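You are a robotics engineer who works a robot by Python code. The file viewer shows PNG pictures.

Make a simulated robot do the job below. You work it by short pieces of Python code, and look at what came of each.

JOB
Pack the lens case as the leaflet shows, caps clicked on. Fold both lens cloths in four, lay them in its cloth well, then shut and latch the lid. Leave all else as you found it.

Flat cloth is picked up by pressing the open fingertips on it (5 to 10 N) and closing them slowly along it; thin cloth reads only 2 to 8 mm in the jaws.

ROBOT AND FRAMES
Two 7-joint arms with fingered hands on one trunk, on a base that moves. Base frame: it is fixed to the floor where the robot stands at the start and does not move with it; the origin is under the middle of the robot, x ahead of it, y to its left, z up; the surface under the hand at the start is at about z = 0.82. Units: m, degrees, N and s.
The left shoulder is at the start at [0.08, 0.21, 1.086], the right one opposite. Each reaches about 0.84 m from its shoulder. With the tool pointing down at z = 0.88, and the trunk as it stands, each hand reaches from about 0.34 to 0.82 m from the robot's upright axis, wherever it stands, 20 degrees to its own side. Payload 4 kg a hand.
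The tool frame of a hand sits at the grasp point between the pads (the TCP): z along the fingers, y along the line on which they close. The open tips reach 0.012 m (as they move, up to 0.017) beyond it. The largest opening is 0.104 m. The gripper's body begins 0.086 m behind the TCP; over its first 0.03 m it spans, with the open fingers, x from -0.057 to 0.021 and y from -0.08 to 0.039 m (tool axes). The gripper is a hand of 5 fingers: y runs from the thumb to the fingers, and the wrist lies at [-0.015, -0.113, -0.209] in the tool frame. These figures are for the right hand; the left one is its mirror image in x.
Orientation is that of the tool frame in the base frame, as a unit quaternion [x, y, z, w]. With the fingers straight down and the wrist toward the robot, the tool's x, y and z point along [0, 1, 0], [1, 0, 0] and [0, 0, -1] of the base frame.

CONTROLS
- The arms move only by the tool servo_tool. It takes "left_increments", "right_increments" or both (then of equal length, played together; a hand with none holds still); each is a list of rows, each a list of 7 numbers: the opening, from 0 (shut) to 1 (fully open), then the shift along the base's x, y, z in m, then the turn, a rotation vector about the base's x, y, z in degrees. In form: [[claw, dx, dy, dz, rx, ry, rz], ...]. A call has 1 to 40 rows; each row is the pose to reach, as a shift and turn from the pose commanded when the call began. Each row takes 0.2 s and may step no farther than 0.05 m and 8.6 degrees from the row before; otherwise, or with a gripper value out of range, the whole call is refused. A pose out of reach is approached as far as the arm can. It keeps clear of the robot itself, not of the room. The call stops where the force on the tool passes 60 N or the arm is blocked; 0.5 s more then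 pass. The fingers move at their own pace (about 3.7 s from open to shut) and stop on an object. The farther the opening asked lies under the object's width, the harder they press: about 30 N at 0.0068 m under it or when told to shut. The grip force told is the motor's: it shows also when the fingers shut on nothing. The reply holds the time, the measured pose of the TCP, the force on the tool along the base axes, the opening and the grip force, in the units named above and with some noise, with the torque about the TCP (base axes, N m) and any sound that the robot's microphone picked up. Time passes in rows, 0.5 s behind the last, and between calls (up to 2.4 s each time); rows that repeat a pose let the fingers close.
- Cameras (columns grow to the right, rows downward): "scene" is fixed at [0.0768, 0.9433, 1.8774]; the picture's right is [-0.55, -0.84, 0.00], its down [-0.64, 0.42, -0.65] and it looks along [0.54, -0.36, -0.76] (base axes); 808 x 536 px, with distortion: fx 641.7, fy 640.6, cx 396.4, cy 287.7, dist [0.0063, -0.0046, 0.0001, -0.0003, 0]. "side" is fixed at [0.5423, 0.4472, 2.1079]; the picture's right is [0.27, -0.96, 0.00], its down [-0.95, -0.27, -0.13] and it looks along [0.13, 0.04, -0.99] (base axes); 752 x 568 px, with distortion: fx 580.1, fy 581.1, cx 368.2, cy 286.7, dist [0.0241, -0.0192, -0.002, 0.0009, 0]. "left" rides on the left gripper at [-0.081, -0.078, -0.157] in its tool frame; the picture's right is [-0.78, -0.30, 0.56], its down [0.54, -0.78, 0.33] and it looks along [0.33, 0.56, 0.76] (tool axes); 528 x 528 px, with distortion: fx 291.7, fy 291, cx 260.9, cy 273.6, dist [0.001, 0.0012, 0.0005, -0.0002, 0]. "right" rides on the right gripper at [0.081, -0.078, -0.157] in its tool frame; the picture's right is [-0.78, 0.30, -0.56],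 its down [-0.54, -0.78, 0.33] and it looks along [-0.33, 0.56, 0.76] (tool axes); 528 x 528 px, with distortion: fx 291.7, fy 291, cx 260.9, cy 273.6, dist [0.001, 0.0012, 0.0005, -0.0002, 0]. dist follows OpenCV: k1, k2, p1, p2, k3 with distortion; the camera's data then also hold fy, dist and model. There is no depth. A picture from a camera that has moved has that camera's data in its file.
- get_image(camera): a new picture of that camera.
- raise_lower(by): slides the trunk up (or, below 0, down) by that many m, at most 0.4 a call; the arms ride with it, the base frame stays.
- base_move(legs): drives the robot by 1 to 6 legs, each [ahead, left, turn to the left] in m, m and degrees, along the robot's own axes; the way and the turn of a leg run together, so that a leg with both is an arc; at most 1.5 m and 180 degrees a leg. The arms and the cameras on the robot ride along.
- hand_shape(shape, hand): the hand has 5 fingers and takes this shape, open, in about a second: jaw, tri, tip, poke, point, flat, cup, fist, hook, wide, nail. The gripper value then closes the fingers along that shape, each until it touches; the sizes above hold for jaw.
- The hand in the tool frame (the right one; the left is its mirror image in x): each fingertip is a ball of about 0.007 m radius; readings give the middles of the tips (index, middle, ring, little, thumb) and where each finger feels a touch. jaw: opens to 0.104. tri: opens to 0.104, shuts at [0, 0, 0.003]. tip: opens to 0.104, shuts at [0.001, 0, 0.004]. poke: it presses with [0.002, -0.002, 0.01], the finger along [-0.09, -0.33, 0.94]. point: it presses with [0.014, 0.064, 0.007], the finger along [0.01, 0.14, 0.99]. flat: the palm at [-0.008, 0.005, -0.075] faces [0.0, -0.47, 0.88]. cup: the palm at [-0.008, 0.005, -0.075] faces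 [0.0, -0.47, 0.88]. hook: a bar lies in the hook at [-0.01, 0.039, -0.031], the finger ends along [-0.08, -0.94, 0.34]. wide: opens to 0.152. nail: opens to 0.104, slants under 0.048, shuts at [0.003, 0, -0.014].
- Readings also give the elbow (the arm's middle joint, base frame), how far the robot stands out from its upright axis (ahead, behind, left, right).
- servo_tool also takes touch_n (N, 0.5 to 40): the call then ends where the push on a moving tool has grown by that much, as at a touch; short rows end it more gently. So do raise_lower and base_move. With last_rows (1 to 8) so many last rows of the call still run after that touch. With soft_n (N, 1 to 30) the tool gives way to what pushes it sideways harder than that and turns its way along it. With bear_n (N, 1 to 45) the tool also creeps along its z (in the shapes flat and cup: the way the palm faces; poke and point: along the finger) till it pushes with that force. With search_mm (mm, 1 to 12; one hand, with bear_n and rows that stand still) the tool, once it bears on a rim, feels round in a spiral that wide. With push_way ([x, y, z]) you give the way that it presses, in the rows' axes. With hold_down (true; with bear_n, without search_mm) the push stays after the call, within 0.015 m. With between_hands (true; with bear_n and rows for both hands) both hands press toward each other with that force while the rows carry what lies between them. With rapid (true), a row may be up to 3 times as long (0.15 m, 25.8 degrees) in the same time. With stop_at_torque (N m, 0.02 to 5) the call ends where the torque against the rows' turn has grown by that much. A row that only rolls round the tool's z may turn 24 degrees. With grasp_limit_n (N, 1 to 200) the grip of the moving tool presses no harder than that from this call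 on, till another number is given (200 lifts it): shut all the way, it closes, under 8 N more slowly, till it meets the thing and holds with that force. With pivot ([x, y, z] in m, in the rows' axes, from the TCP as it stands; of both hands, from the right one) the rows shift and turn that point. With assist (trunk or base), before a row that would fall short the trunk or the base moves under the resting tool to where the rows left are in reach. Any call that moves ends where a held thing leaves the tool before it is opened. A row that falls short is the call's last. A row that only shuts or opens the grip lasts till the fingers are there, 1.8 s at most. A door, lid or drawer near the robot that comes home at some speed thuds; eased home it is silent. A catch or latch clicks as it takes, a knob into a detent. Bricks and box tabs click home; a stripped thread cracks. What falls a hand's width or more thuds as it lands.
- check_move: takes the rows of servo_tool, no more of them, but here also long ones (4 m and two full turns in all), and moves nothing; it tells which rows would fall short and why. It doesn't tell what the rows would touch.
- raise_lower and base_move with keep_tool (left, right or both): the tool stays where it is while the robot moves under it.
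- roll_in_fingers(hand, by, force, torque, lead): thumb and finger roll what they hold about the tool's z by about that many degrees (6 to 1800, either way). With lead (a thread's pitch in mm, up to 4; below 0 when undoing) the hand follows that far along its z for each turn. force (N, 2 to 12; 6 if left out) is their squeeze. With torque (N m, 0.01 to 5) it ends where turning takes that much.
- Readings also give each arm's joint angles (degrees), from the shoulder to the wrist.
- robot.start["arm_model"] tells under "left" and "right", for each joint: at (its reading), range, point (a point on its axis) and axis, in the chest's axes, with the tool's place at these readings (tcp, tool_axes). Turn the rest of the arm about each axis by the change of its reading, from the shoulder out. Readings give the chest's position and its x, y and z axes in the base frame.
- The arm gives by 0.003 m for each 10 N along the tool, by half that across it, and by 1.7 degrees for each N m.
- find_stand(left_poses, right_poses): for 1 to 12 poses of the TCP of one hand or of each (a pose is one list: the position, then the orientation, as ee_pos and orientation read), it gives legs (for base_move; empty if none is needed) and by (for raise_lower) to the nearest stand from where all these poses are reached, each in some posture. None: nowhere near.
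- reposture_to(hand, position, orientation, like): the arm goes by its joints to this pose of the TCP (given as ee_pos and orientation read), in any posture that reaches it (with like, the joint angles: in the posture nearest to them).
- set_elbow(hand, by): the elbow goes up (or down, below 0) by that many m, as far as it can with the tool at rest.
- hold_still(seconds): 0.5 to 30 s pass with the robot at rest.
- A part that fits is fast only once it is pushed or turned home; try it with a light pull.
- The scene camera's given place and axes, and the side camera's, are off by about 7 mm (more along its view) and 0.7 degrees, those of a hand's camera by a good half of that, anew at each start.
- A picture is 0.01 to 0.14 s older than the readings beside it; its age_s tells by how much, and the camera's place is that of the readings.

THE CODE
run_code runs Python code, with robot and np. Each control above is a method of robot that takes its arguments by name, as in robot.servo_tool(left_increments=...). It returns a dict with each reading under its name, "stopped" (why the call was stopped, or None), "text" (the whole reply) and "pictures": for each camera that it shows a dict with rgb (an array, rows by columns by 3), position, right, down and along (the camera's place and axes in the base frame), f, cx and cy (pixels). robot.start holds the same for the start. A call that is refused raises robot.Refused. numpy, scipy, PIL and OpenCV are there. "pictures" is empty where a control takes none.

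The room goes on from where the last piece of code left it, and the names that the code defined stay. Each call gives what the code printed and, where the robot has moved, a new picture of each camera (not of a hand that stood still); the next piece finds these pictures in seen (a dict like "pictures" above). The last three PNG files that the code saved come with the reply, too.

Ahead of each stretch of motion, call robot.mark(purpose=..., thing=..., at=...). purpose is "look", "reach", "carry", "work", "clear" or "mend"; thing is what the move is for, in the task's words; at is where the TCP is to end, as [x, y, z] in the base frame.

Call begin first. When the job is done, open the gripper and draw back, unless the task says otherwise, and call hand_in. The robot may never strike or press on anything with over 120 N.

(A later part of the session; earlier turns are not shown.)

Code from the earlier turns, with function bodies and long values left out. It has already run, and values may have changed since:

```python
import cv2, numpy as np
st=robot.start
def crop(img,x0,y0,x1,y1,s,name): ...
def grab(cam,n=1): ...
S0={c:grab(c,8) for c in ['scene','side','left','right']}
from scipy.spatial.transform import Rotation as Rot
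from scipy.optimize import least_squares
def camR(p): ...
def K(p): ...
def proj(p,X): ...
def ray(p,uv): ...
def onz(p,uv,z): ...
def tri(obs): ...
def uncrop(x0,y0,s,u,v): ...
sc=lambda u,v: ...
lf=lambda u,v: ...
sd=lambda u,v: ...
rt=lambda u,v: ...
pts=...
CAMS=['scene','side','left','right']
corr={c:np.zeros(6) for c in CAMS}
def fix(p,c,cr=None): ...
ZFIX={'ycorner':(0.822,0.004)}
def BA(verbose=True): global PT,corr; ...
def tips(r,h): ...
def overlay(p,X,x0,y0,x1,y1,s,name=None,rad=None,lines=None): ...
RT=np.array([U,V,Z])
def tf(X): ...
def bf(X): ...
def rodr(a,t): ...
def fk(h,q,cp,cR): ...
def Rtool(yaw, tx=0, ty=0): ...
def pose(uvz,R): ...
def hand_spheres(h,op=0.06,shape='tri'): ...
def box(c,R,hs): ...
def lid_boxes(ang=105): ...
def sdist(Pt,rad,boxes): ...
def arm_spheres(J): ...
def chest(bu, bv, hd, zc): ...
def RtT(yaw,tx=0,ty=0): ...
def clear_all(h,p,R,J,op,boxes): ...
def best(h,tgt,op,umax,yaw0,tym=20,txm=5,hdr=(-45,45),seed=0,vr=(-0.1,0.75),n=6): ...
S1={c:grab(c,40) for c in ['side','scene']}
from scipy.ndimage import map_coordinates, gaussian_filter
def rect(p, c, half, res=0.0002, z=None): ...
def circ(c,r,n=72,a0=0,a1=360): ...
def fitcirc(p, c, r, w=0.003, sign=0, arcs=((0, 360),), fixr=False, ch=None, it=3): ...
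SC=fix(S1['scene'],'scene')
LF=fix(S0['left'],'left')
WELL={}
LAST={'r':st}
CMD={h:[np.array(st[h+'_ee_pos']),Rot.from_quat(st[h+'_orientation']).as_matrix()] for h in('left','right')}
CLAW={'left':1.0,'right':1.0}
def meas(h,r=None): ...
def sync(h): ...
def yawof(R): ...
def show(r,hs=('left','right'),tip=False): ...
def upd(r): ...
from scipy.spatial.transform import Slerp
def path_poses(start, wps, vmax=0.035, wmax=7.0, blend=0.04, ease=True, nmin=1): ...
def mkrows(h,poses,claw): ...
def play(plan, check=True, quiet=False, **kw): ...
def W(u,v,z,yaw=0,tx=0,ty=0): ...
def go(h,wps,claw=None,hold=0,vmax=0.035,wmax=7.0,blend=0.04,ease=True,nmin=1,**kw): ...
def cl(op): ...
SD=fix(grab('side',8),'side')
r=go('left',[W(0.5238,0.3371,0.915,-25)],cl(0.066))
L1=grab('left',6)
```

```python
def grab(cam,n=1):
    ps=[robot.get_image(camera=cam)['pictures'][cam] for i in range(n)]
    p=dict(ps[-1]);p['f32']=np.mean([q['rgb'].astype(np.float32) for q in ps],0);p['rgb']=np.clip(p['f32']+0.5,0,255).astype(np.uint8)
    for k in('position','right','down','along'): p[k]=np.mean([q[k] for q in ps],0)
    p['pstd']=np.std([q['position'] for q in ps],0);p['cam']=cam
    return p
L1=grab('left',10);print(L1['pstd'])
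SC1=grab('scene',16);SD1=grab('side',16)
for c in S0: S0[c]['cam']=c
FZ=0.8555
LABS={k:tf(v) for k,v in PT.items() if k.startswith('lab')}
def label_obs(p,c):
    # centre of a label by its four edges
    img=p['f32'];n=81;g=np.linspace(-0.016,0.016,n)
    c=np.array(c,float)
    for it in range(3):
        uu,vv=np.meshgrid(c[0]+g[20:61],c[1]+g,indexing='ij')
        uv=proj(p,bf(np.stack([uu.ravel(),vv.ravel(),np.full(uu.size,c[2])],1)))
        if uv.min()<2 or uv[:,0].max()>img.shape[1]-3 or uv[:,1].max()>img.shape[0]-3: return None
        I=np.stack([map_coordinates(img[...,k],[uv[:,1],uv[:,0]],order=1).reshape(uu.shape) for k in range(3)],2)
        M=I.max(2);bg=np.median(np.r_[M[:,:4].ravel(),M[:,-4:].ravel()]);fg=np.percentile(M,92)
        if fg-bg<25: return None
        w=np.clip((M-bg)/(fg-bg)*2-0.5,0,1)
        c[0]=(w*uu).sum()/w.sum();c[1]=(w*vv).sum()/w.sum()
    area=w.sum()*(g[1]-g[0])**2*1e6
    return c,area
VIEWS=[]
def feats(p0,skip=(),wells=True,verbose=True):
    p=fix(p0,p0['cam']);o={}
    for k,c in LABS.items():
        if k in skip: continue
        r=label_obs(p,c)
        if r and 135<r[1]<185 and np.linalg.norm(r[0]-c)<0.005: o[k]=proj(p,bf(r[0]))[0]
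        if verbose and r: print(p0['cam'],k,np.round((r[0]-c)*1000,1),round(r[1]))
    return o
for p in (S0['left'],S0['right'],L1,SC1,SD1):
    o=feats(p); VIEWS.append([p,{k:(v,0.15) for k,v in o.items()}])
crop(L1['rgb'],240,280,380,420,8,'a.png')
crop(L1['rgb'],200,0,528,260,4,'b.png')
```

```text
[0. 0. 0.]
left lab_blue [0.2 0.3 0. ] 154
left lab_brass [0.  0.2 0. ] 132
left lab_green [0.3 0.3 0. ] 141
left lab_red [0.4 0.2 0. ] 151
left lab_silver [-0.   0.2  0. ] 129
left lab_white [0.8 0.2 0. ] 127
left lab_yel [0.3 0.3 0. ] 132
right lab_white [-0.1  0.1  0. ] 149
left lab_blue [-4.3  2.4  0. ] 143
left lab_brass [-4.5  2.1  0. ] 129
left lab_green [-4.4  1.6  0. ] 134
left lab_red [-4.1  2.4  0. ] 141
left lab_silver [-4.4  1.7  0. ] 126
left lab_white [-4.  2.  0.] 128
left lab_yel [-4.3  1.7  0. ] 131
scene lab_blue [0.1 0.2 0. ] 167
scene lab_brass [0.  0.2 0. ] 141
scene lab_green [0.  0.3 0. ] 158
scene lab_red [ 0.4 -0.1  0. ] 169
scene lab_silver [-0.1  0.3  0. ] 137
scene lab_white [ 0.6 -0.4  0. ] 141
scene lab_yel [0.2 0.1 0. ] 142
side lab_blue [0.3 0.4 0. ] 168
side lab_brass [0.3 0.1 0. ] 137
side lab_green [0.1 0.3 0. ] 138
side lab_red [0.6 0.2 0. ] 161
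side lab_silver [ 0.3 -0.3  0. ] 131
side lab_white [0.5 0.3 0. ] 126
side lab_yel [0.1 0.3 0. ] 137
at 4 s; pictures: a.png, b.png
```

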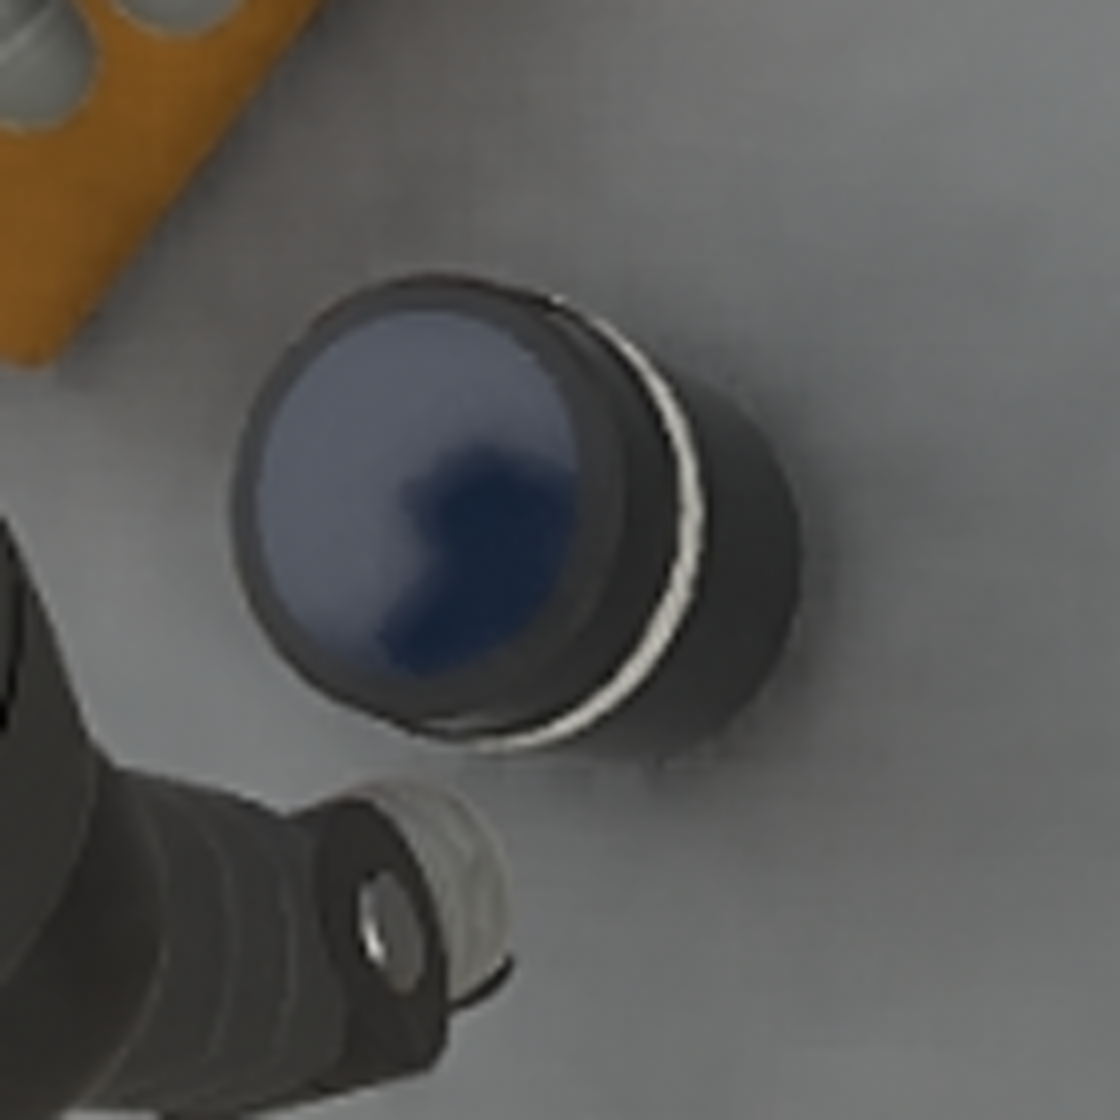

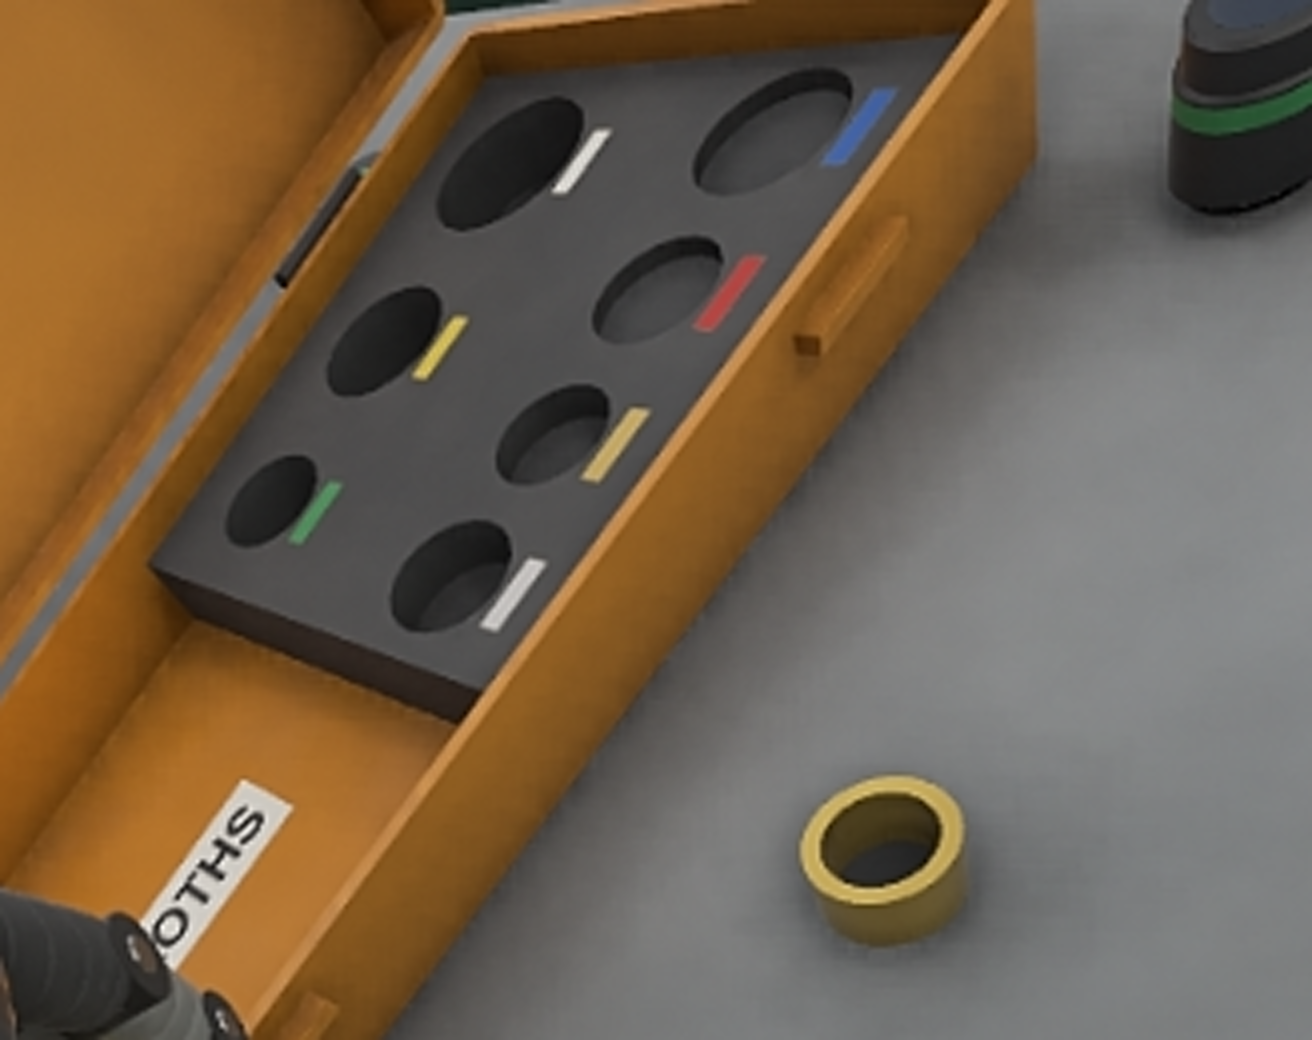

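```python
def feats(p0,skip=(),verbose=False,tol=0.007):
    p=fix(p0,p0['cam']);o={}
    for k,c in LABS.items():
        if k in skip: continue
        r=label_obs(p,c)
        if r and 115<r[1]<185 and np.linalg.norm(r[0]-c)<tol: o[k]=(proj(p,bf(r[0]))[0],0.15)
        if verbose and r: print(p0['cam'],k,np.round((r[0]-c)*1000,1),round(r[1]))
    return o
def wellfeats(p0,names,off=(0,0,0)):
    p=fix(p0,p0['cam']);o={}
    for k in names:
        c,r=WELL[k]; c2,r2,e=fitcirc(p,np.array(c)+off,r,sign=1,w=0.0025)
        if abs(r2-r)<0.0005 and e<0.0003: o['w_'+k]=(proj(p,bf(c2))[0],0.15)
    return o
for k in WELL: WELL[k][0][2]=0.8553
VIEWS=[]
def addview(p,o): VIEWS.append([p,o,np.zeros(6)])
for c,p in (('left',S0['left']),('right',S0['right']),('scene',SC1),('side',SD1)):
    o={k:(np.array(v[c]),0.4 if k.startswith('cl_') else 0.7) for k,v in pts.items() if c in v and not k.startswith('lab')}
    o.update(feats(p)); o.update(wellfeats(p,['white','blue'] if c=='right' else list(WELL)))
    addview(p,o); print(c,len(o))
l1=lambda u,v:uncrop(200,0,4,u,v)
o=feats(L1);o.update(wellfeats(L1,list(WELL),(-0.0043,0.002,0)))
o.update({'cl_b':(np.array(l1(244,779)),0.4),'cl_c':(np.array(l1(294,806)),0.4),'brass':(np.array(l1(882,839)),0.5),'wlens':(np.array(uncrop(240,280,8,419,494)),0.5),'rimFL':(np.array(uncrop(130,130,3,263,556)),0.7),'rimBR':(np.array(l1(467,32)),0.7)})
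addview(L1,o);print(o.keys())
TOOLOBS=[] # (cam, point in tool frame, uv, sigma px)
def toolcam(h):
    p=dict(S0[h]);P_,R_=meas(h,st)
    p['position']=(S0[h]['position']-P_)@R_
    for k in('right','down','along'): p[k]=S0[h][k]@R_
    return p
TC={h:toolcam(h) for h in('left','right')};print(TC['left']['position'],TC['right']['position'])
from scipy.sparse import lil_matrix
def BA(verbose=1):
    global corr,PT,LABS
    cnt={}
    for p,o,d in VIEWS:
        for k in o: cnt[k]=cnt.get(k,0)+1
    names=sorted(k for k in cnt if cnt[k]>=2);idx={n:i for i,n in enumerate(names)}
    X0=[PT[n] if n in PT else tri([(fix(p,p['cam']),o[n][0]) for p,o,d in VIEWS if n in o])[0] for n in names]
    nv=len(VIEWS);pre=[]
    for p,o,d in VIEWS:
        ks=[k for k in o if k in idx];pre.append((np.array([idx[k] for k in ks]),np.array([o[k][0] for k in ks]),np.array([o[k][1] for k in ks])[:,None]))
    ZG={'lab':[k for k in names if k.startswith('lab')],'w':[k for k in names if k.startswith('w_')],'cl':['cl_a','cl_b','cl_c','cl_d'],'rim':['rimFL','rimBL','rimBR','rimFR']}
    def res(v):
        cr={c:v[6*i:6*i+6] for i,c in enumerate(CAMS)};D=v[24:24+6*nv].reshape(-1,6);X=v[24+6*nv:].reshape(-1,3);r=[]
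        for (p,o,_),(ii,uv,sg),d in zip(VIEWS,pre,D):
            c=p['cam'];hand=c in('left','right')
            r.append(((proj(fix(p,c,cr[c]+(d if hand else 0)),X[ii])-uv)/sg).ravel())
            r.append(d[:3]/0.0006);r.append(d[3:]/np.radians(0.1))
        for c in CAMS:
            k=1 if c in('scene','side') else 0.6
            r.append(cr[c][:3]/(k*np.array([0.004,0.004,0.008])));r.append(cr[c][3:]/(k*np.radians(0.5)))
        for c,x,uv,sg in TOOLOBS: r.append((proj(fix(TC[c],c,cr[c]),x)[0]-uv)/sg)
        for g,ns in ZG.items():
            z=np.array([X[idx[n],2] for n in ns if n in idx]);r.append((z-z.mean())/0.0002)
        for n,(z,s) in ZFIX.items(): r.append([(X[idx[n],2]-z)/s])
        return np.concatenate(r)
    v0=np.concatenate([np.concatenate([corr[c] for c in CAMS]),np.ravel([v[2] for v in VIEWS]),np.ravel(X0)])
    s=least_squares(res,v0,x_scale=0.001,loss='soft_l1',f_scale=2.0,max_nfev=30)
    corr={c:s.x[6*i:6*i+6] for i,c in enumerate(CAMS)}
    for v,d in zip(VIEWS,s.x[24:24+6*nv].reshape(-1,6)): v[2]=d
    PT={n:s.x[24+6*nv:].reshape(-1,3)[i] for n,i in idx.items()}
    LABS={k:tf(v) for k,v in PT.items() if k.startswith('lab')}
    for k in WELL: WELL[k]=(tf(PT['w_'+k]),WELL[k][1])
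    sdv=np.sqrt(np.diag(np.linalg.inv(s.jac.T@s.jac)))
    if verbose:
        print('cost',round(s.cost,1),'n',len(s.fun))
        for i,c in enumerate(CAMS): print(c,np.round(corr[c][:3]*1000,1),np.round(np.degrees(corr[c][3:]),2),'sd',np.round(sdv[6*i:6*i+3]*1000,1))
        for k in WELL: print(k,WELL[k][0],end='; ')
        print()
    if verbose>1:
        for v in VIEWS: print(v[0]['cam'],np.round(v[2][:3]*1000,1),np.round(np.degrees(v[2][3:]),2))
        for n in names:
            if not n.startswith(('lab','w_')): print(n,tf(PT[n]),end='; ')
        print()
TOOLOBS+=[('left',np.array([-0.0092,0.0399,0.0042]),np.array(uncrop(130,130,3,396,433)),1.5),('left',np.array([0.0087,0.0396,0.0049]),np.array(uncrop(130,130,3,337,470)),1.5),
          ('left',np.array([-0.0062,0.0579,0.0027]),np.array(uncrop(150,210,4,404,194)),1.5),('right',np.array([0.0056,0.0587,0.0032]),np.array(uncrop(180,210,4,385,180)),1.5)]
BA(2)
def vfix(p):
    for q,o,d in VIEWS:
        if q is p and p['cam'] in('left','right'): return fix(p,p['cam'],corr[p['cam']]+d)
    return fix(p,p['cam'])
print('green cap',tf(onz(vfix(L1),l1(362,175),0.834)))
wl=tf(PT['wlens'])
overlay(vfix(L1),tips(LAST['r'],'left'),200,230,380,420,6,'a.png',0.007,[circ(wl,0.0205),circ([wl[0],wl[1],0.822],0.022),circ([wl[0],wl[1],wl[2]-0.014],0.022)]);
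```

```text
left 29
right 8
scene 31
side 32
dict_keys(['lab_blue', 'lab_brass', 'lab_green', 'lab_red', 'lab_silver', 'lab_white', 'lab_yel', 'w_green', 'w_yel', 'w_white', 'w_silver', 'w_brass', 'w_red', 'w_blue', 'cl_b', 'cl_c', 'brass', 'wlens', 'rimFL', 'rimBR'])
[-0.0812 -0.0782 -0.1572] [ 0.08   -0.0783 -0.157 ]
cost 31.4 n 325
scene [-3.4 -3.8  2. ] [-0.07  0.74  0.41] sd [3.3 3.2 3.6]
side [-0.6  0.7 -8.4] [ 0.23  0.37 -0.2 ] sd [3.5 3.5 3.3]
left [-2.2 -0.6 -2.2] [ 0.22 -0.36  0.47] sd [0.8 0.8 2.4]
right [-1.8  1.   2.7] [ 0.11  0.14 -0.03] sd [1.3 1.3 2.6]
green [0.7404 0.1663 0.8532]; yel [0.7402 0.1073 0.8532]; white [0.74   0.0432 0.8532]; silver [0.6543 0.1735 0.8532]; brass [0.6541 0.1285 0.8532]; red [0.6541 0.0834 0.8531]; blue [0.6539 0.0355 0.8532]; 
left [ 0.1  0.3 -0.2] [ 0.02 -0.06 -0.05]
right [-0.1  0.1  0. ] [ 0.02  0.02 -0.  ]
scene [-0. -0. -0.] [ 0.  0. -0.]
side [ 0.  0. -0.] [ 0. -0.  0.]
left [-0.1 -0.3  0.1] [0.01 0.01 0.09]
brass [0.5189 0.194  0.8403]; cl_a [0.7057 0.3308 0.8259]; cl_b [0.7042 0.2409 0.8258]; cl_c [0.679  0.2413 0.8258]; cl_d [0.6795 0.3317 0.8258]; glens [0.5537 0.0125 0.8572]; lidL [0.8336 0.3741 1.0371]; lidLb [0.7886 0.3738 0.8763]; lidR [0.8339 0.0074 1.0374]; lidRb [0.7909 0.0063 0.8715]; rimBL [0.7783 0.3735 0.8662]; rimBR [0.7779 0.0081 0.8662]; rimFL [0.6059 0.3743 0.8662]; rimFR [0.6068 0.0071 0.8661]; silver [ 0.9633 -0.0123  0.8462]; wcap [0.8958 0.3938 0.8335]; wlens [0.5224 0.3402 0.8722]; ycap [0.7863 0.494  0.8339]; ycorner [0.7075 0.4379 0.822 ]; 
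green cap [0.8385 0.0244 0.834 ]
at 4 s; pictures: a.png
```

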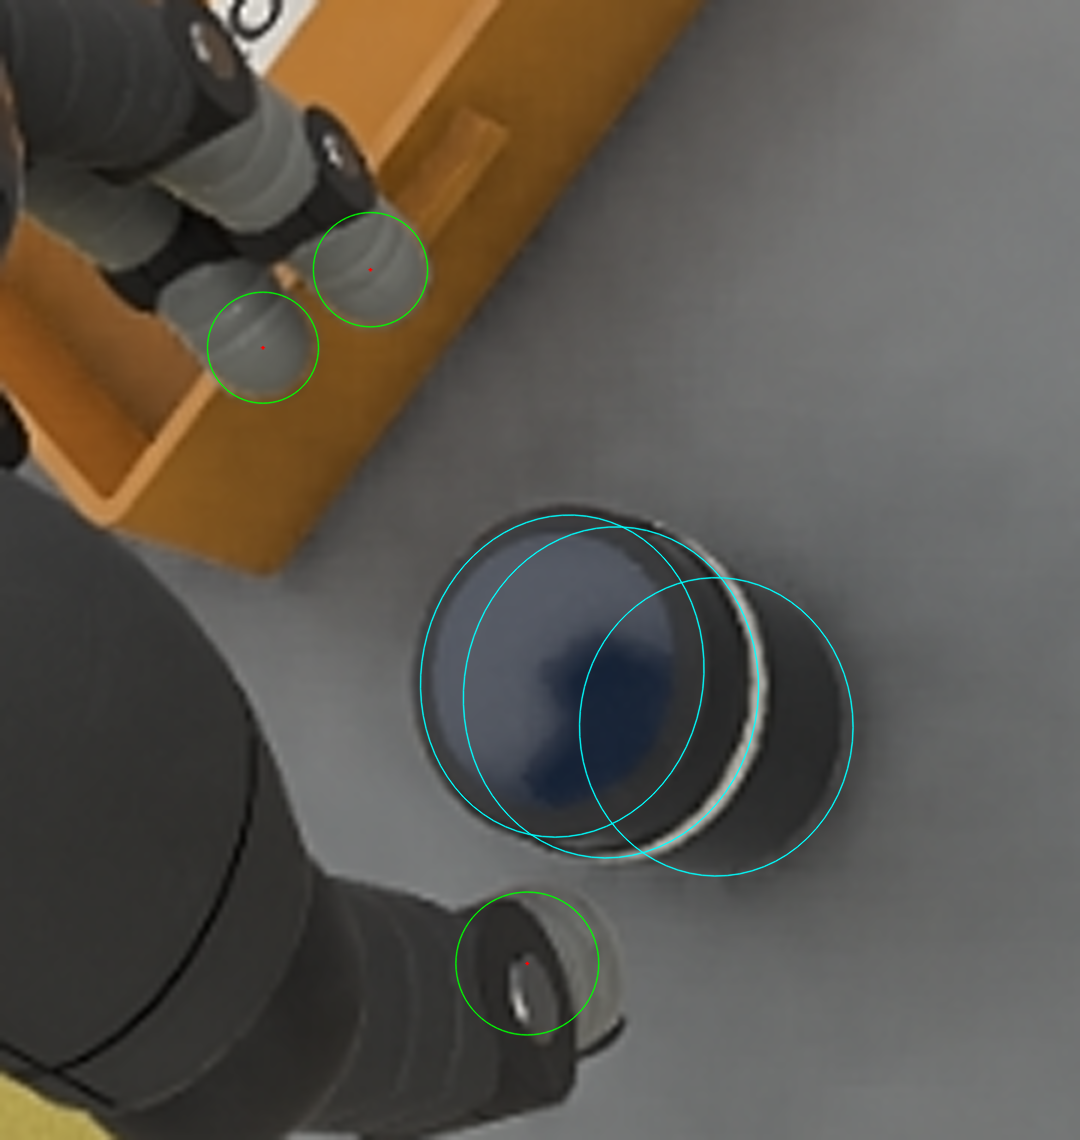

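```python
wl=tf(PT['wlens'])
robot.mark(purpose='reach',thing='white-banded lens',at=list(bf([wl[0],wl[1],0.8695])))
ps=path_poses(CMD['left'],[W(wl[0]+0.0008,wl[1],0.8695,-28)],vmax=0.02)
r=play({'left':(ps+[ps[-1]]*2,[cl(0.058)]*len(ps)+[0,0])},grasp_limit_n=15)
print(r['left_fingertips'])
L2=grab('left',6)
overlay(fix(L2,'left'),tips(r,'left'),180,230,380,420,6,'a.png',0.007,[circ(wl,0.021),circ([wl[0],wl[1],0.821],0.022)]);
```

```text
t 7.0 stopped: None
  left uvz [0.5217 0.3395 0.8707] cmd [0.5232 0.3402 0.8695] yaw -28.1 z [-0.001  0.002 -1.   ] F [-0.4  1.1  1.5] T [0.17, -0.38, -0.03] open 0.035 grip 10.4 q [90.2, 59.2, -59.0, 96.5, 72.8, -85.7, -22.0]
  | left_mean force: [-0.76, 1.08, 1.59]
  | right_mean force: [0.26, -0.51, -0.2]
  | left joints allow a turn about the tool's z of: [140.0, -170.0]
[[-0.009, 0.0223, 0.0035], [0.0089, 0.0254, 0.0041], [0.0254, -0.0073, -0.0607], [0.0362, -0.0079, -0.0666], [0.0001, -0.0252, 0.0033]]
at 7 s; pictures: scene, left, side, a.png
```

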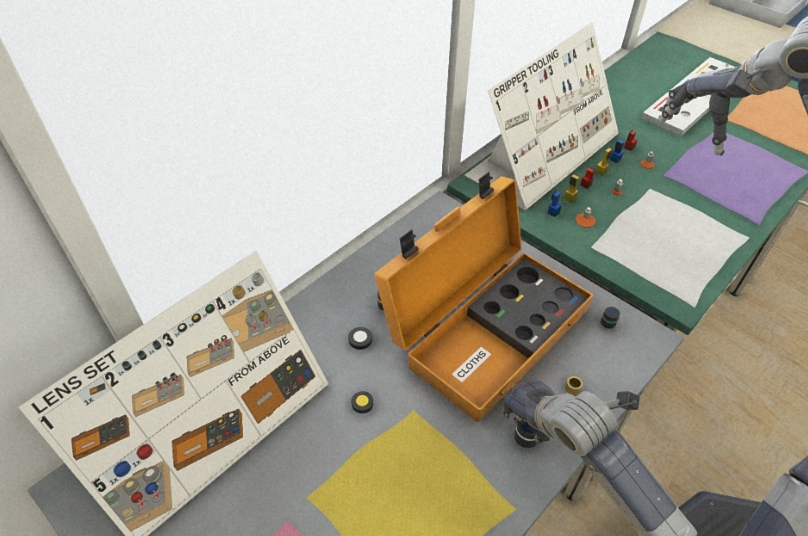

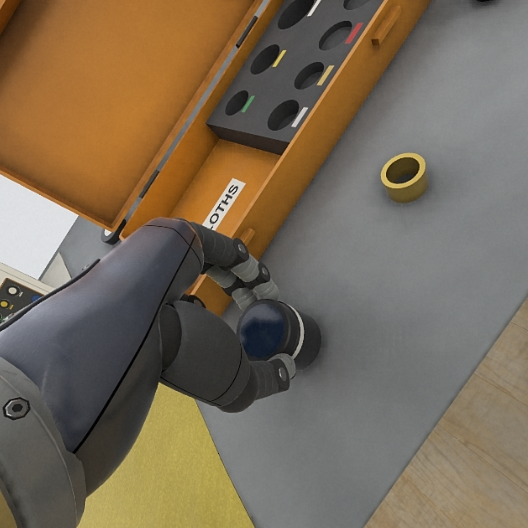

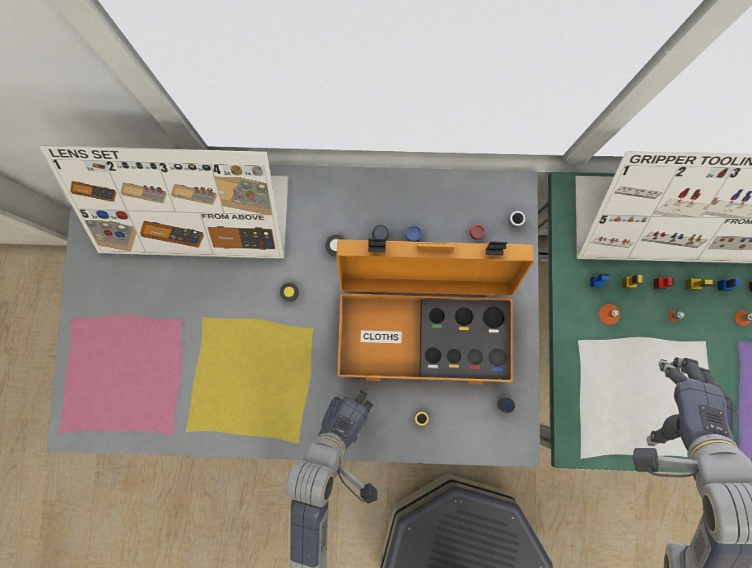

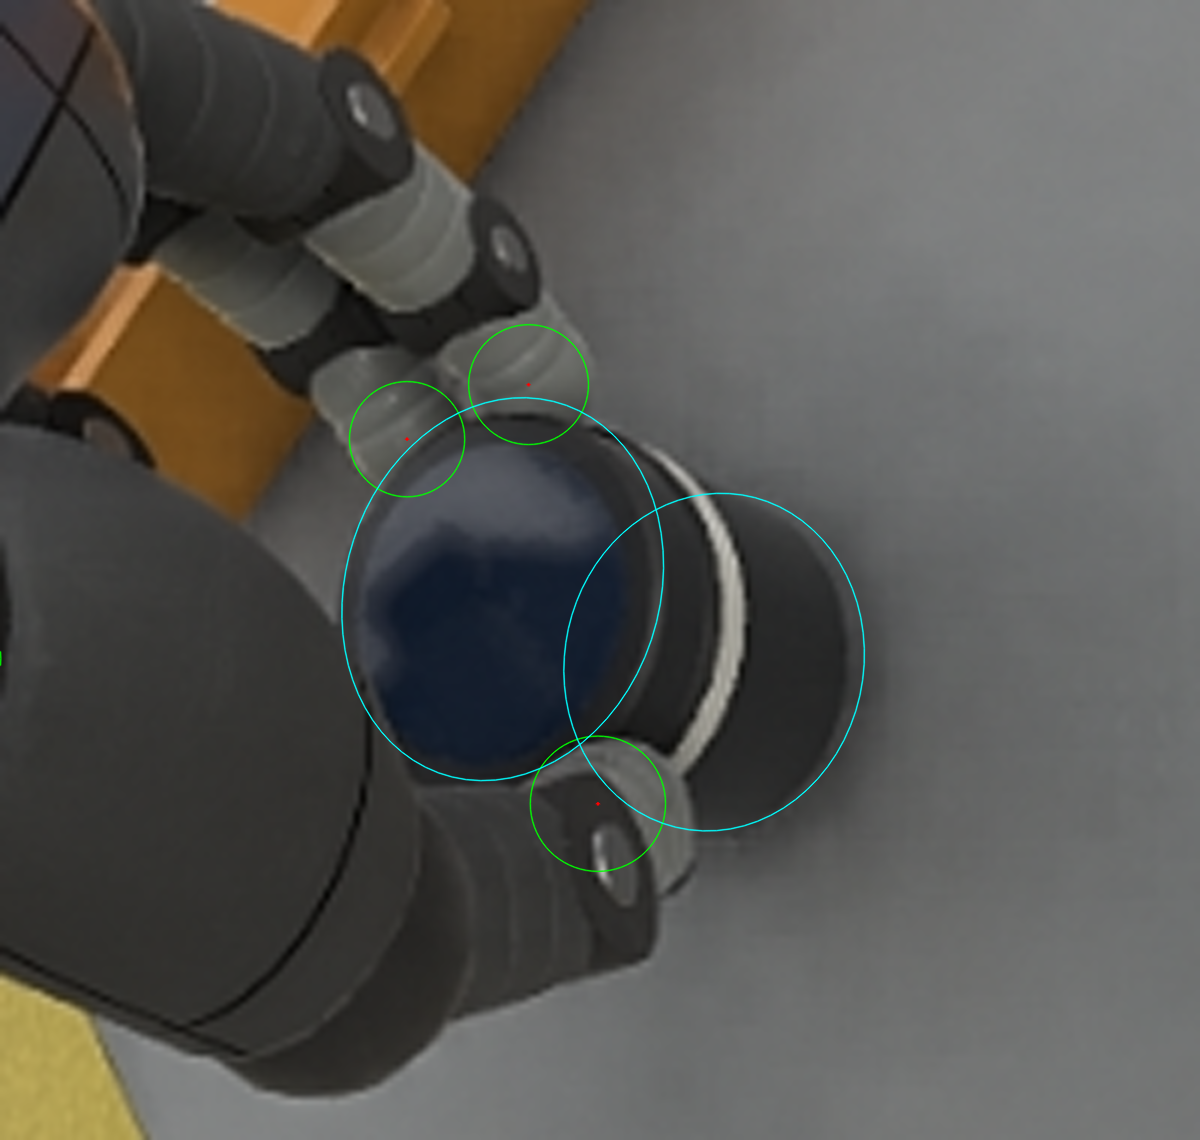

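```python
SDw=dict(SD); 
for k in('position','right','down','along'): SDw[k]=SD1[k]
SDw['cam']='side'
o=feats(L2,verbose=False);o.update(wellfeats(L2,['green','yel','silver','brass','red']))
def pnp(p0,o,sp=0.0008,sr=0.15):
    ks=[k for k in o if k in PT];X=np.array([PT[k] for k in ks]);uv=np.array([o[k][0] for k in ks]);sg=np.array([o[k][1] for k in ks])[:,None];c=p0['cam']
    s=least_squares(lambda d:np.r_[((proj(fix(p0,c,corr[c]+d),X)-uv)/sg).ravel(),d[:3]/sp,d[3:]/np.radians(sr)],np.zeros(6),x_scale=0.001,loss='soft_l1',f_scale=2)
    print('pnp',len(ks),np.round(s.x[:3]*1000,1),np.round(np.degrees(s.x[3:]),2),'cost',round(s.cost,1))
    return fix(p0,c,corr[c]+s.x)
c_,r_,e_=fitcirc(fix(L2,'left'),tf(PT['brass']),0.0144,sign=-1,ch=(0.5,0.5,-1),arcs=((-100,60),),fixr=False);print('brass',c_,r_)
addview(L2,o);BA(2)
def arcs_away(p,c,half=80,toward=False):
    d=np.array(c[:2])-tf(p['position'])[:2];a=np.degrees(np.arctan2(d[1],d[0]))+(180 if toward else 0)
    return ((a-half,a+half),)
for nm,p in(('side',vfix(SDw)),('scene',vfix(SC1)),('L0',vfix(S0['left'])),('L1',vfix(L1)),('L2',vfix(L2))):
    wl=tf(PT['wlens'])
    print(nm,'cam',tf(p['position']))
    print('  top',fitcirc(p,wl,0.021,sign=1,arcs=arcs_away(p,wl,85) if nm!='side' else((0,360),)))
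    if nm!='side':
        print('  bottom',fitcirc(p,[wl[0],wl[1],0.821],0.022,sign=1,arcs=arcs_away(p,wl,70,True),fixr=True))
        print('  band low',fitcirc(p,[wl[0],wl[1],0.855],0.022,sign=-1,arcs=arcs_away(p,wl,70,True),fixr=True))
```

```text
brass [0.5186 0.1945 0.8403] 0.014555683162014828
cost 32.7 n 351
scene [-3.7 -3.7  1.8] [-0.07  0.73  0.41] sd [3.4 3.1 3.4]
side [-0.6  0.6 -8.7] [ 0.23  0.37 -0.2 ] sd [3.5 3.5 3.1]
left [-2.3 -0.7 -2.1] [ 0.25 -0.37  0.5 ] sd [0.8 0.8 2.3]
right [-1.8  1.   2.8] [ 0.11  0.14 -0.02] sd [1.3 1.3 2.6]
green [0.7404 0.1663 0.8528]; yel [0.7403 0.1072 0.8529]; white [0.74   0.043  0.8528]; silver [0.6544 0.1734 0.8528]; brass [0.6542 0.1284 0.8528]; red [0.6541 0.0833 0.8528]; blue [0.6539 0.0353 0.8528]; 
left [ 0.1  0.3 -0.2] [ 0.01 -0.07 -0.08]
right [-0.1  0.1  0. ] [ 0.02  0.02 -0.  ]
scene [-0.  0.  0.] [ 0.  0. -0.]
side [ 0. -0.  0.] [0. 0. 0.]
left [ 0.  -0.2  0.2] [-0.    0.01  0.06]
left [-0.2 -0.2 -0. ] [0.02 0.01 0.06]
brass [0.5188 0.194  0.84  ]; cl_a [0.7058 0.3308 0.8255]; cl_b [0.7043 0.2408 0.8255]; cl_c [0.6791 0.2413 0.8254]; cl_d [0.6795 0.3317 0.8254]; glens [0.5537 0.0124 0.8569]; lidL [0.8338 0.3741 1.0368]; lidLb [0.7887 0.3738 0.876 ]; lidR [0.834  0.0073 1.0371]; lidRb [0.791  0.0062 0.8712]; rimBL [0.7783 0.3736 0.8658]; rimBR [0.778  0.0079 0.8658]; rimFL [0.606  0.3744 0.8658]; rimFR [0.6068 0.007  0.8658]; silver [ 0.9635 -0.0124  0.8458]; wcap [0.8959 0.3939 0.8331]; wlens [0.5224 0.3403 0.8719]; ycap [0.7864 0.4941 0.8335]; ycorner [0.7075 0.438  0.8217]; 
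side cam [0.6326 0.3033 2.1164]
  top (array([0.5236, 0.3401, 0.8719]), np.float64(0.021667068577814176), np.float64(0.00017903496867578846))
scene cam [0.3081 0.8963 1.8785]
  top (array([0.5224, 0.3404, 0.8719]), np.float64(0.021619823585772593), np.float64(9.245128281228088e-05))
  bottom (array([0.5235, 0.3376, 0.821 ]), 0.022, np.float64(0.0001361842620397873))
  band low (array([0.5223, 0.3408, 0.855 ]), 0.022, np.float64(0.00017482245092895608))
L0 cam [0.395  0.2533 1.3378]
  top (array([0.5229, 0.34  , 0.8719]), np.float64(0.021479655084218643), np.float64(6.661876188732109e-05))
  bottom (array([0.5235, 0.3405, 0.821 ]), 0.022, np.float64(6.978205958054809e-05))
  band low (array([0.5222, 0.3395, 0.855 ]), 0.022, np.float64(0.0001495588261791358))
L1 cam [0.4183 0.2961 1.0765]
  top (array([0.5229, 0.3402, 0.8719]), np.float64(0.021473441091774733), np.float64(3.696128989710153e-05))
  bottom (array([0.5243, 0.3408, 0.821 ]), 0.022, np.float64(9.25171062263197e-05))
  band low (array([0.5225, 0.3401, 0.855 ]), 0.022, np.float64(0.00012584718979580993))
L2 cam [0.4153 0.3045 1.0312]
  top (array([0.524 , 0.3413, 0.8719]), np.float64(0.019567575820838647), np.float64(0.00010901787870707844))
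  bottom (array([0.5237, 0.3421, 0.821 ]), 0.022, np.float64(0.00015217210087004052))
  band low (array([0.5215, 0.3417, 0.855 ]), 0.022, np.float64(4.010563895886707e-05))
at 7 s; pictures: none, as the robot has not moved
```

```python
tcl=fix(TC['left'],'left')
def on_x(uv,x):
    d=ray(tcl,uv)[0];return tcl['position']+d*(x-tcl['position'][0])/d[0]
for nm,uv in(('PIP .066',uncrop(130,130,3,313,322)),('DIP .066',uncrop(130,130,3,377,373)),('tDIP .066',uncrop(130,130,3,472,795)),('PIP .035',uncrop(180,230,6,370,110)),('DIP .035',uncrop(180,230,6,508,250)),('tDIP .035',uncrop(180,230,6,612,865)),('PIP jaw',uncrop(150,210,4,335,125)),('DIP jaw',uncrop(150,210,4,397,155)),('tDIP jaw',uncrop(150,210,4,578,790))):
    print(nm,on_x(uv,-0.018 if nm[0]!='t' else -0.009))
```

```text
PIP .066 [-0.018   0.0472 -0.0356]
DIP .066 [-0.018   0.0444 -0.013 ]
tDIP .066 [-0.009  -0.0484 -0.0183]
PIP .035 [-0.018   0.0403 -0.0309]
DIP .035 [-0.018   0.0307 -0.0092]
tDIP .035 [-0.009  -0.0372 -0.0164]
PIP jaw [-0.018   0.0423 -0.0382]
DIP jaw [-0.018   0.0459 -0.02  ]
tDIP jaw [-0.009  -0.0546 -0.0152]
at 7 s; pictures: none, as the robot has not moved
```

```python
def hand_spheres(h,op=0.06,shape='tri'):
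    S=[(-0.015,-0.113,-0.209,0.052),(-0.015,-0.09,-0.18,0.04),(-0.015,-0.071,-0.153,0.04),(-0.015,-0.045,-0.12,0.035)]
    for x in(-0.04,-0.018,0.004):
        for y,z in((-0.025,-0.10),(0.0,-0.09),(0.018,-0.074)): S.append((x,y,z,0.019))
    f=op/2+0.007;pip=0.034+0.33*f
    fx={'tri':((0.009,0.004),(-0.009,0.004)),'tip':((0.001,0.004),),'jaw':((0.006,0.003),(-0.011,0.003),(-0.028,0.0),(-0.043,-0.015))}[shape]
    for x,zt_ in fx: S+=[(x,(0.02+pip)/2,-0.053,0.011),(x,pip,-0.033,0.01),(x,(pip+f)/2,zt_-0.016,0.0085),(x,f,zt_,0.0072)]
    if shape!='jaw':
        for x in((-0.025,-0.04) if shape=='tri' else(-0.011,-0.025,-0.04)): S+=[(x,0.022,-0.035,0.011),(x,0.0,-0.042,0.01)]
    S+=[(0.002,-0.036,-0.088,0.022),(0.002,-0.042-0.2*(f-0.03),-0.06,0.017),(0,-0.018-0.72*f,-0.035,0.012),(0,-0.018-0.72*f,-0.017,0.01),(0,-f-0.001,0.003,0.008)]
    S+=[(0.086,-0.086,-0.168,0.027),(0.055,-0.085,-0.168,0.012),(0.035,-0.082,-0.165,0.012)]
    S=np.array(S)
    if h=='left': S[:,0]*=-1
    return S
off_t=np.array([0.0021,-0.0007])  # lens axis in tool x,y
def tcp_for(c,off,yaw):
    R=RtT(yaw); return np.array(c[:2])-(R[:2,:2]@off)
w=WELL['white'][0];t=tcp_for(w,off_t,-30)
robot.mark(purpose='carry',thing='white-banded lens to its well',at=list(bf([t[0],t[1],0.885])))
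p=tf(CMD['left'][0])
r=go('left',[W(p[0],p[1],0.945,-28),W(t[0]-0.005,t[1]+0.01,0.945,-30),W(t[0],t[1],0.912,-30)],0,blend=0.03)
L3=grab('left',6)
o=feats(L3,verbose=True);o.update(wellfeats(L3,['silver','brass','red','blue','green']));print(o.keys())
q=pnp(L3,o)
overlay(q,None,180,230,380,420,6,'a.png',0.007,[circ(c,r_) for c,r_ in WELL.values()]);
```

```text
t 10.5 stopped: None
  left uvz [0.7383 0.0395 0.913 ] cmd [0.7396 0.0409 0.912 ] yaw -29.8 z [-0.004  0.    -1.   ] F [-1.3  0.  -1.6] T [-0.01, -0.28, 0.14] open 0.0338 grip 15.4 q [28.6, 82.1, -62.7, 51.9, 64.7, -68.8, 2.3]
  | left joints allow a turn about the tool's z of: [40.0, -90.0]
left lab_blue [-0.6  0.8  0. ] 133
left lab_green [-0.1  1.4  0. ] 130
left lab_white [-0.4  0.9  0. ] 126
left lab_yel [-0.2  1.1  0. ] 129
dict_keys(['lab_blue', 'lab_green', 'lab_white', 'lab_yel', 'w_brass', 'w_red', 'w_blue', 'w_green'])
pnp 8 [ 0.1 -0.4  0.7] [-0.06 -0.01  0.14] cost 4.7
at 10 s; pictures: scene, left, side, a.png
```

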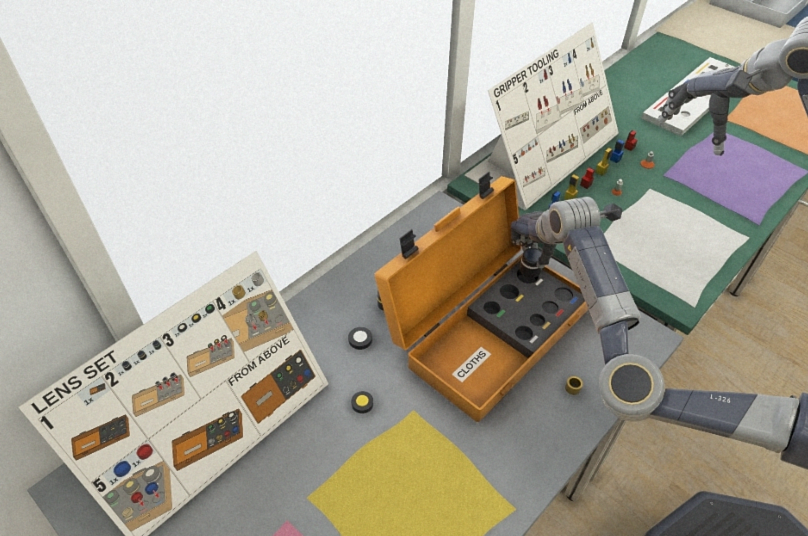

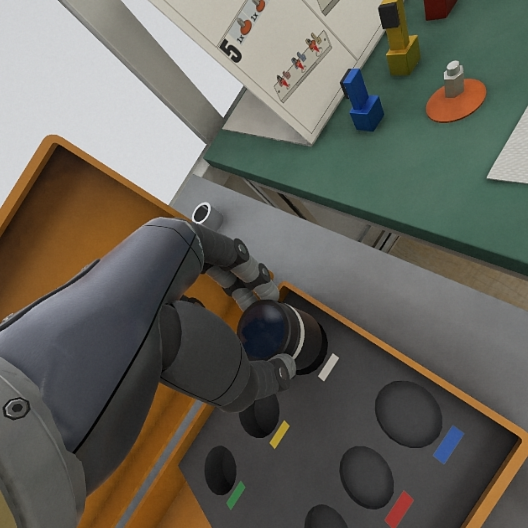

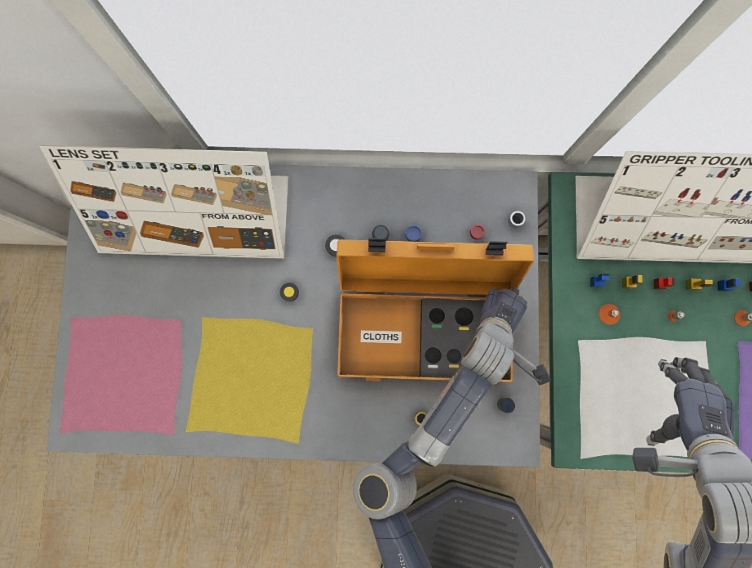

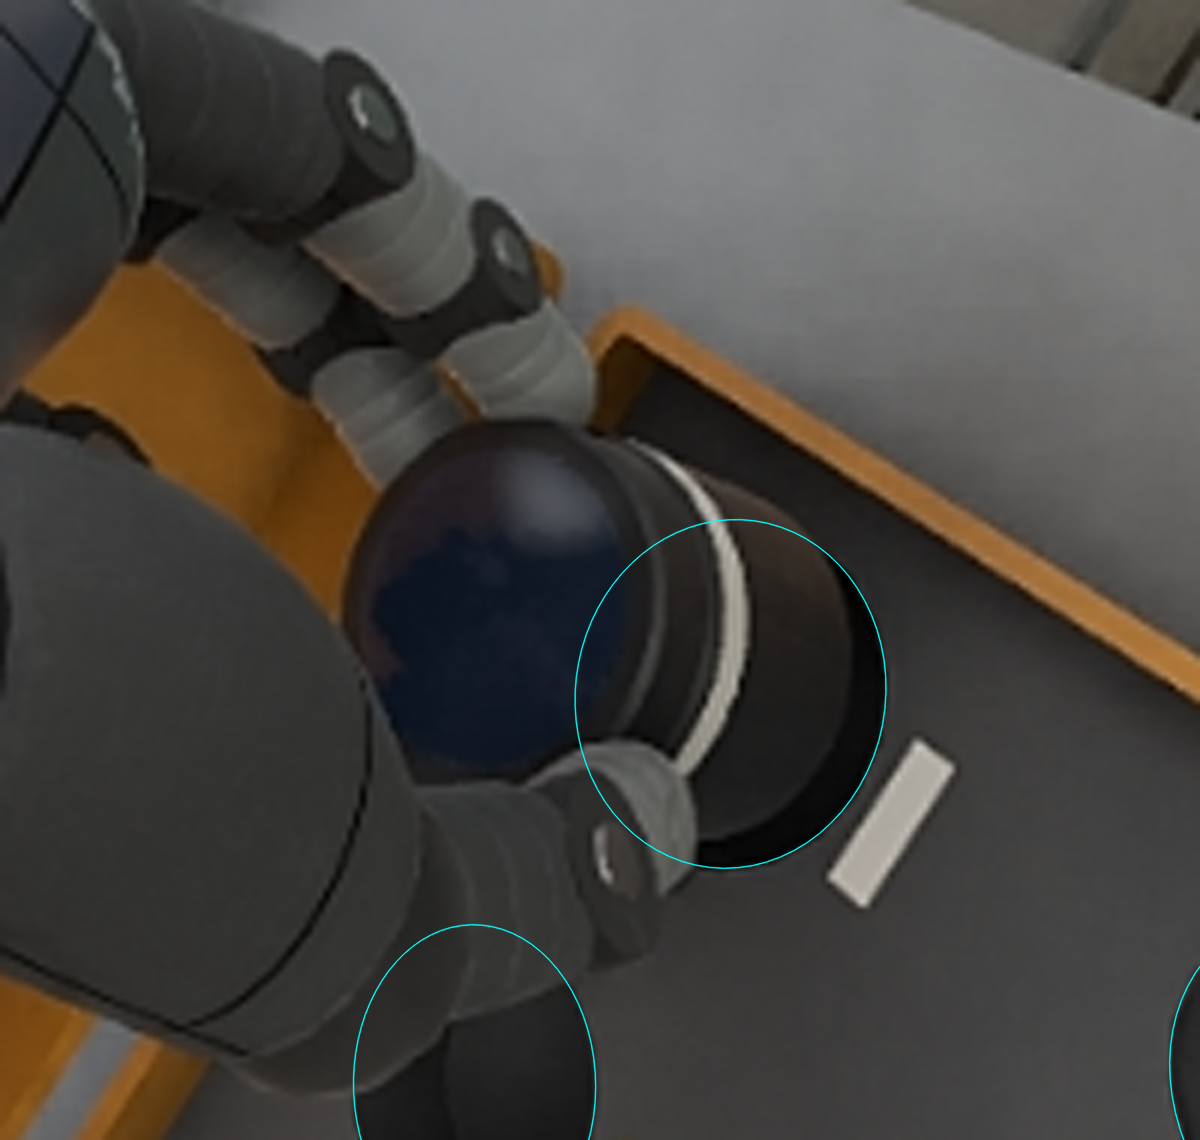

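```python
addview(L3,o);BA(1)
def carry_pt(pa,pb,X):  # table-frame point rigid with the camera, from view a to view b
    xc=(bf(X)-pa['position'])@camR(pa).T; return tf(pb['position']+xc@camR(pb))
qa,qb=vfix(L2),vfix(L3)
wl=tf(PT['wlens']);print(wl)
b1=fitcirc(vfix(L1),[wl[0],wl[1],0.855],0.022,sign=-1,arcs=arcs_away(vfix(L1),wl,70,True),fixr=True)[0]
t1=fitcirc(vfix(L1),wl,0.0215,sign=1,arcs=arcs_away(vfix(L1),wl,85))[0]
b2=fitcirc(qa,[wl[0],wl[1],0.855],0.022,sign=-1,arcs=arcs_away(qa,wl,60,True),fixr=True)[0]
ax=t1+(b2-b1);print(b1,b2,t1,ax)
top=carry_pt(qa,qb,ax);bot=carry_pt(qa,qb,[ax[0],ax[1],0.821]);bb=carry_pt(qa,qb,b2)
print('top',top,'bottom',bot,'well',WELL['white'][0])
print('band pred',bb,'fit',fitcirc(qb,bb,0.022,sign=-1,arcs=arcs_away(qb,bb,60,True),fixr=True))
bo=fitcirc(qa,[ax[0],ax[1],0.825],0.022,sign=1,arcs=arcs_away(qa,wl,60,True),fixr=True)[0];bo2=carry_pt(qa,qb,bo)
print('bot pred',bo2,fitcirc(qb,bo2,0.022,sign=-1,w=0.0015,arcs=(((np.degrees(np.arctan2(*(tf(qb['position'])-bo2)[1::-1]))-45,np.degrees(np.arctan2(*(tf(qb['position'])-bo2)[1::-1]))+20),)),fixr=True))
SC2=fix(grab('scene',8),'scene')
overlay(SC2,None,490,220,580,310,10,'a.png',None,[circ(top,0.0215),circ(bot,0.022),circ(*WELL['white'])]);
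```

```text
cost 34.2 n 373
scene [-3.5 -3.6  3. ] [-0.07  0.72  0.4 ] sd [3.1 3.1 3. ]
side [-0.6  0.6 -7.4] [ 0.25  0.37 -0.22] sd [3.4 3.5 2.6]
left [-2.3 -0.6 -2.1] [ 0.21 -0.36  0.53] sd [0.7 0.7 2.3]
right [-1.8  0.9  2.5] [ 0.14  0.16 -0.03] sd [1.3 1.3 2.5]
green [0.7399 0.1664 0.8535]; yel [0.7397 0.1075 0.8536]; white [0.7394 0.0434 0.8536]; silver [0.6539 0.1736 0.8535]; brass [0.6538 0.1286 0.8535]; red [0.6536 0.0837 0.8535]; blue [0.6535 0.0358 0.8536]; 
[0.5222 0.3402 0.8724]
[0.5226 0.3402 0.855 ] [0.5216 0.3417 0.855 ] [0.5227 0.3401 0.8724] [0.5218 0.3417 0.8724]
top [0.7384 0.0417 0.9142] bottom [0.7382 0.0415 0.8628] well [0.7394 0.0434 0.8536]
band pred [0.7382 0.0417 0.8968] fit (array([0.7377, 0.0418, 0.8968]), 0.022, np.float64(4.3132201363926475e-05))
bot pred [0.7388 0.0414 0.8668] (array([0.7384, 0.0413, 0.8668]), 0.022, np.float64(4.3058942957079885e-05))
at 10 s; pictures: a.png
```

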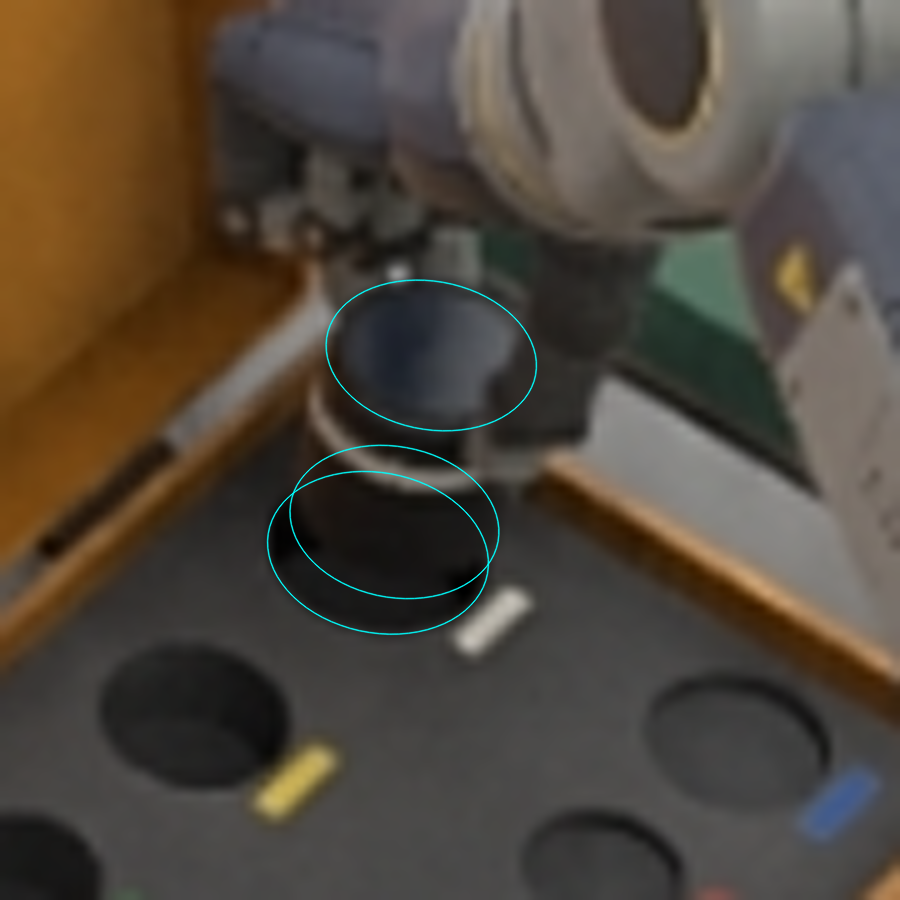

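```python
p=tf(CMD['left'][0])+[0.0016,0.0019,0]
ps=[W(p[0],p[1],z,-30) for z in np.r_[0.909,np.arange(0.905,0.8735,-0.003)]]
r=play({'left':(ps,0)},touch_n=6)
L4=grab('left',6);q=pnp(L4,feats(L4))
overlay(q,None,180,230,380,420,6,'a.png',0.007,[circ(c,r_) for c,r_ in WELL.values()]);
```

```text
t 13.3 stopped: None
  left uvz [0.7396 0.0413 0.8787] cmd [0.7412 0.0428 0.875 ] yaw -29.8 z [ 0.  0. -1.] F [-0.4 -0.9  4.2] T [0.09, -0.18, -0.02] open 0.0342 grip 14.9 q [29.0, 78.2, -63.4, 52.0, 62.7, -65.5, 1.5]
  | left joints allow a turn about the tool's z of: [40.0, -90.0]
pnp 3 [-0.  -0.2  0. ] [-0.01  0.01  0.07] cost 0.3
at 13 s; pictures: scene, left, side, a.png
```

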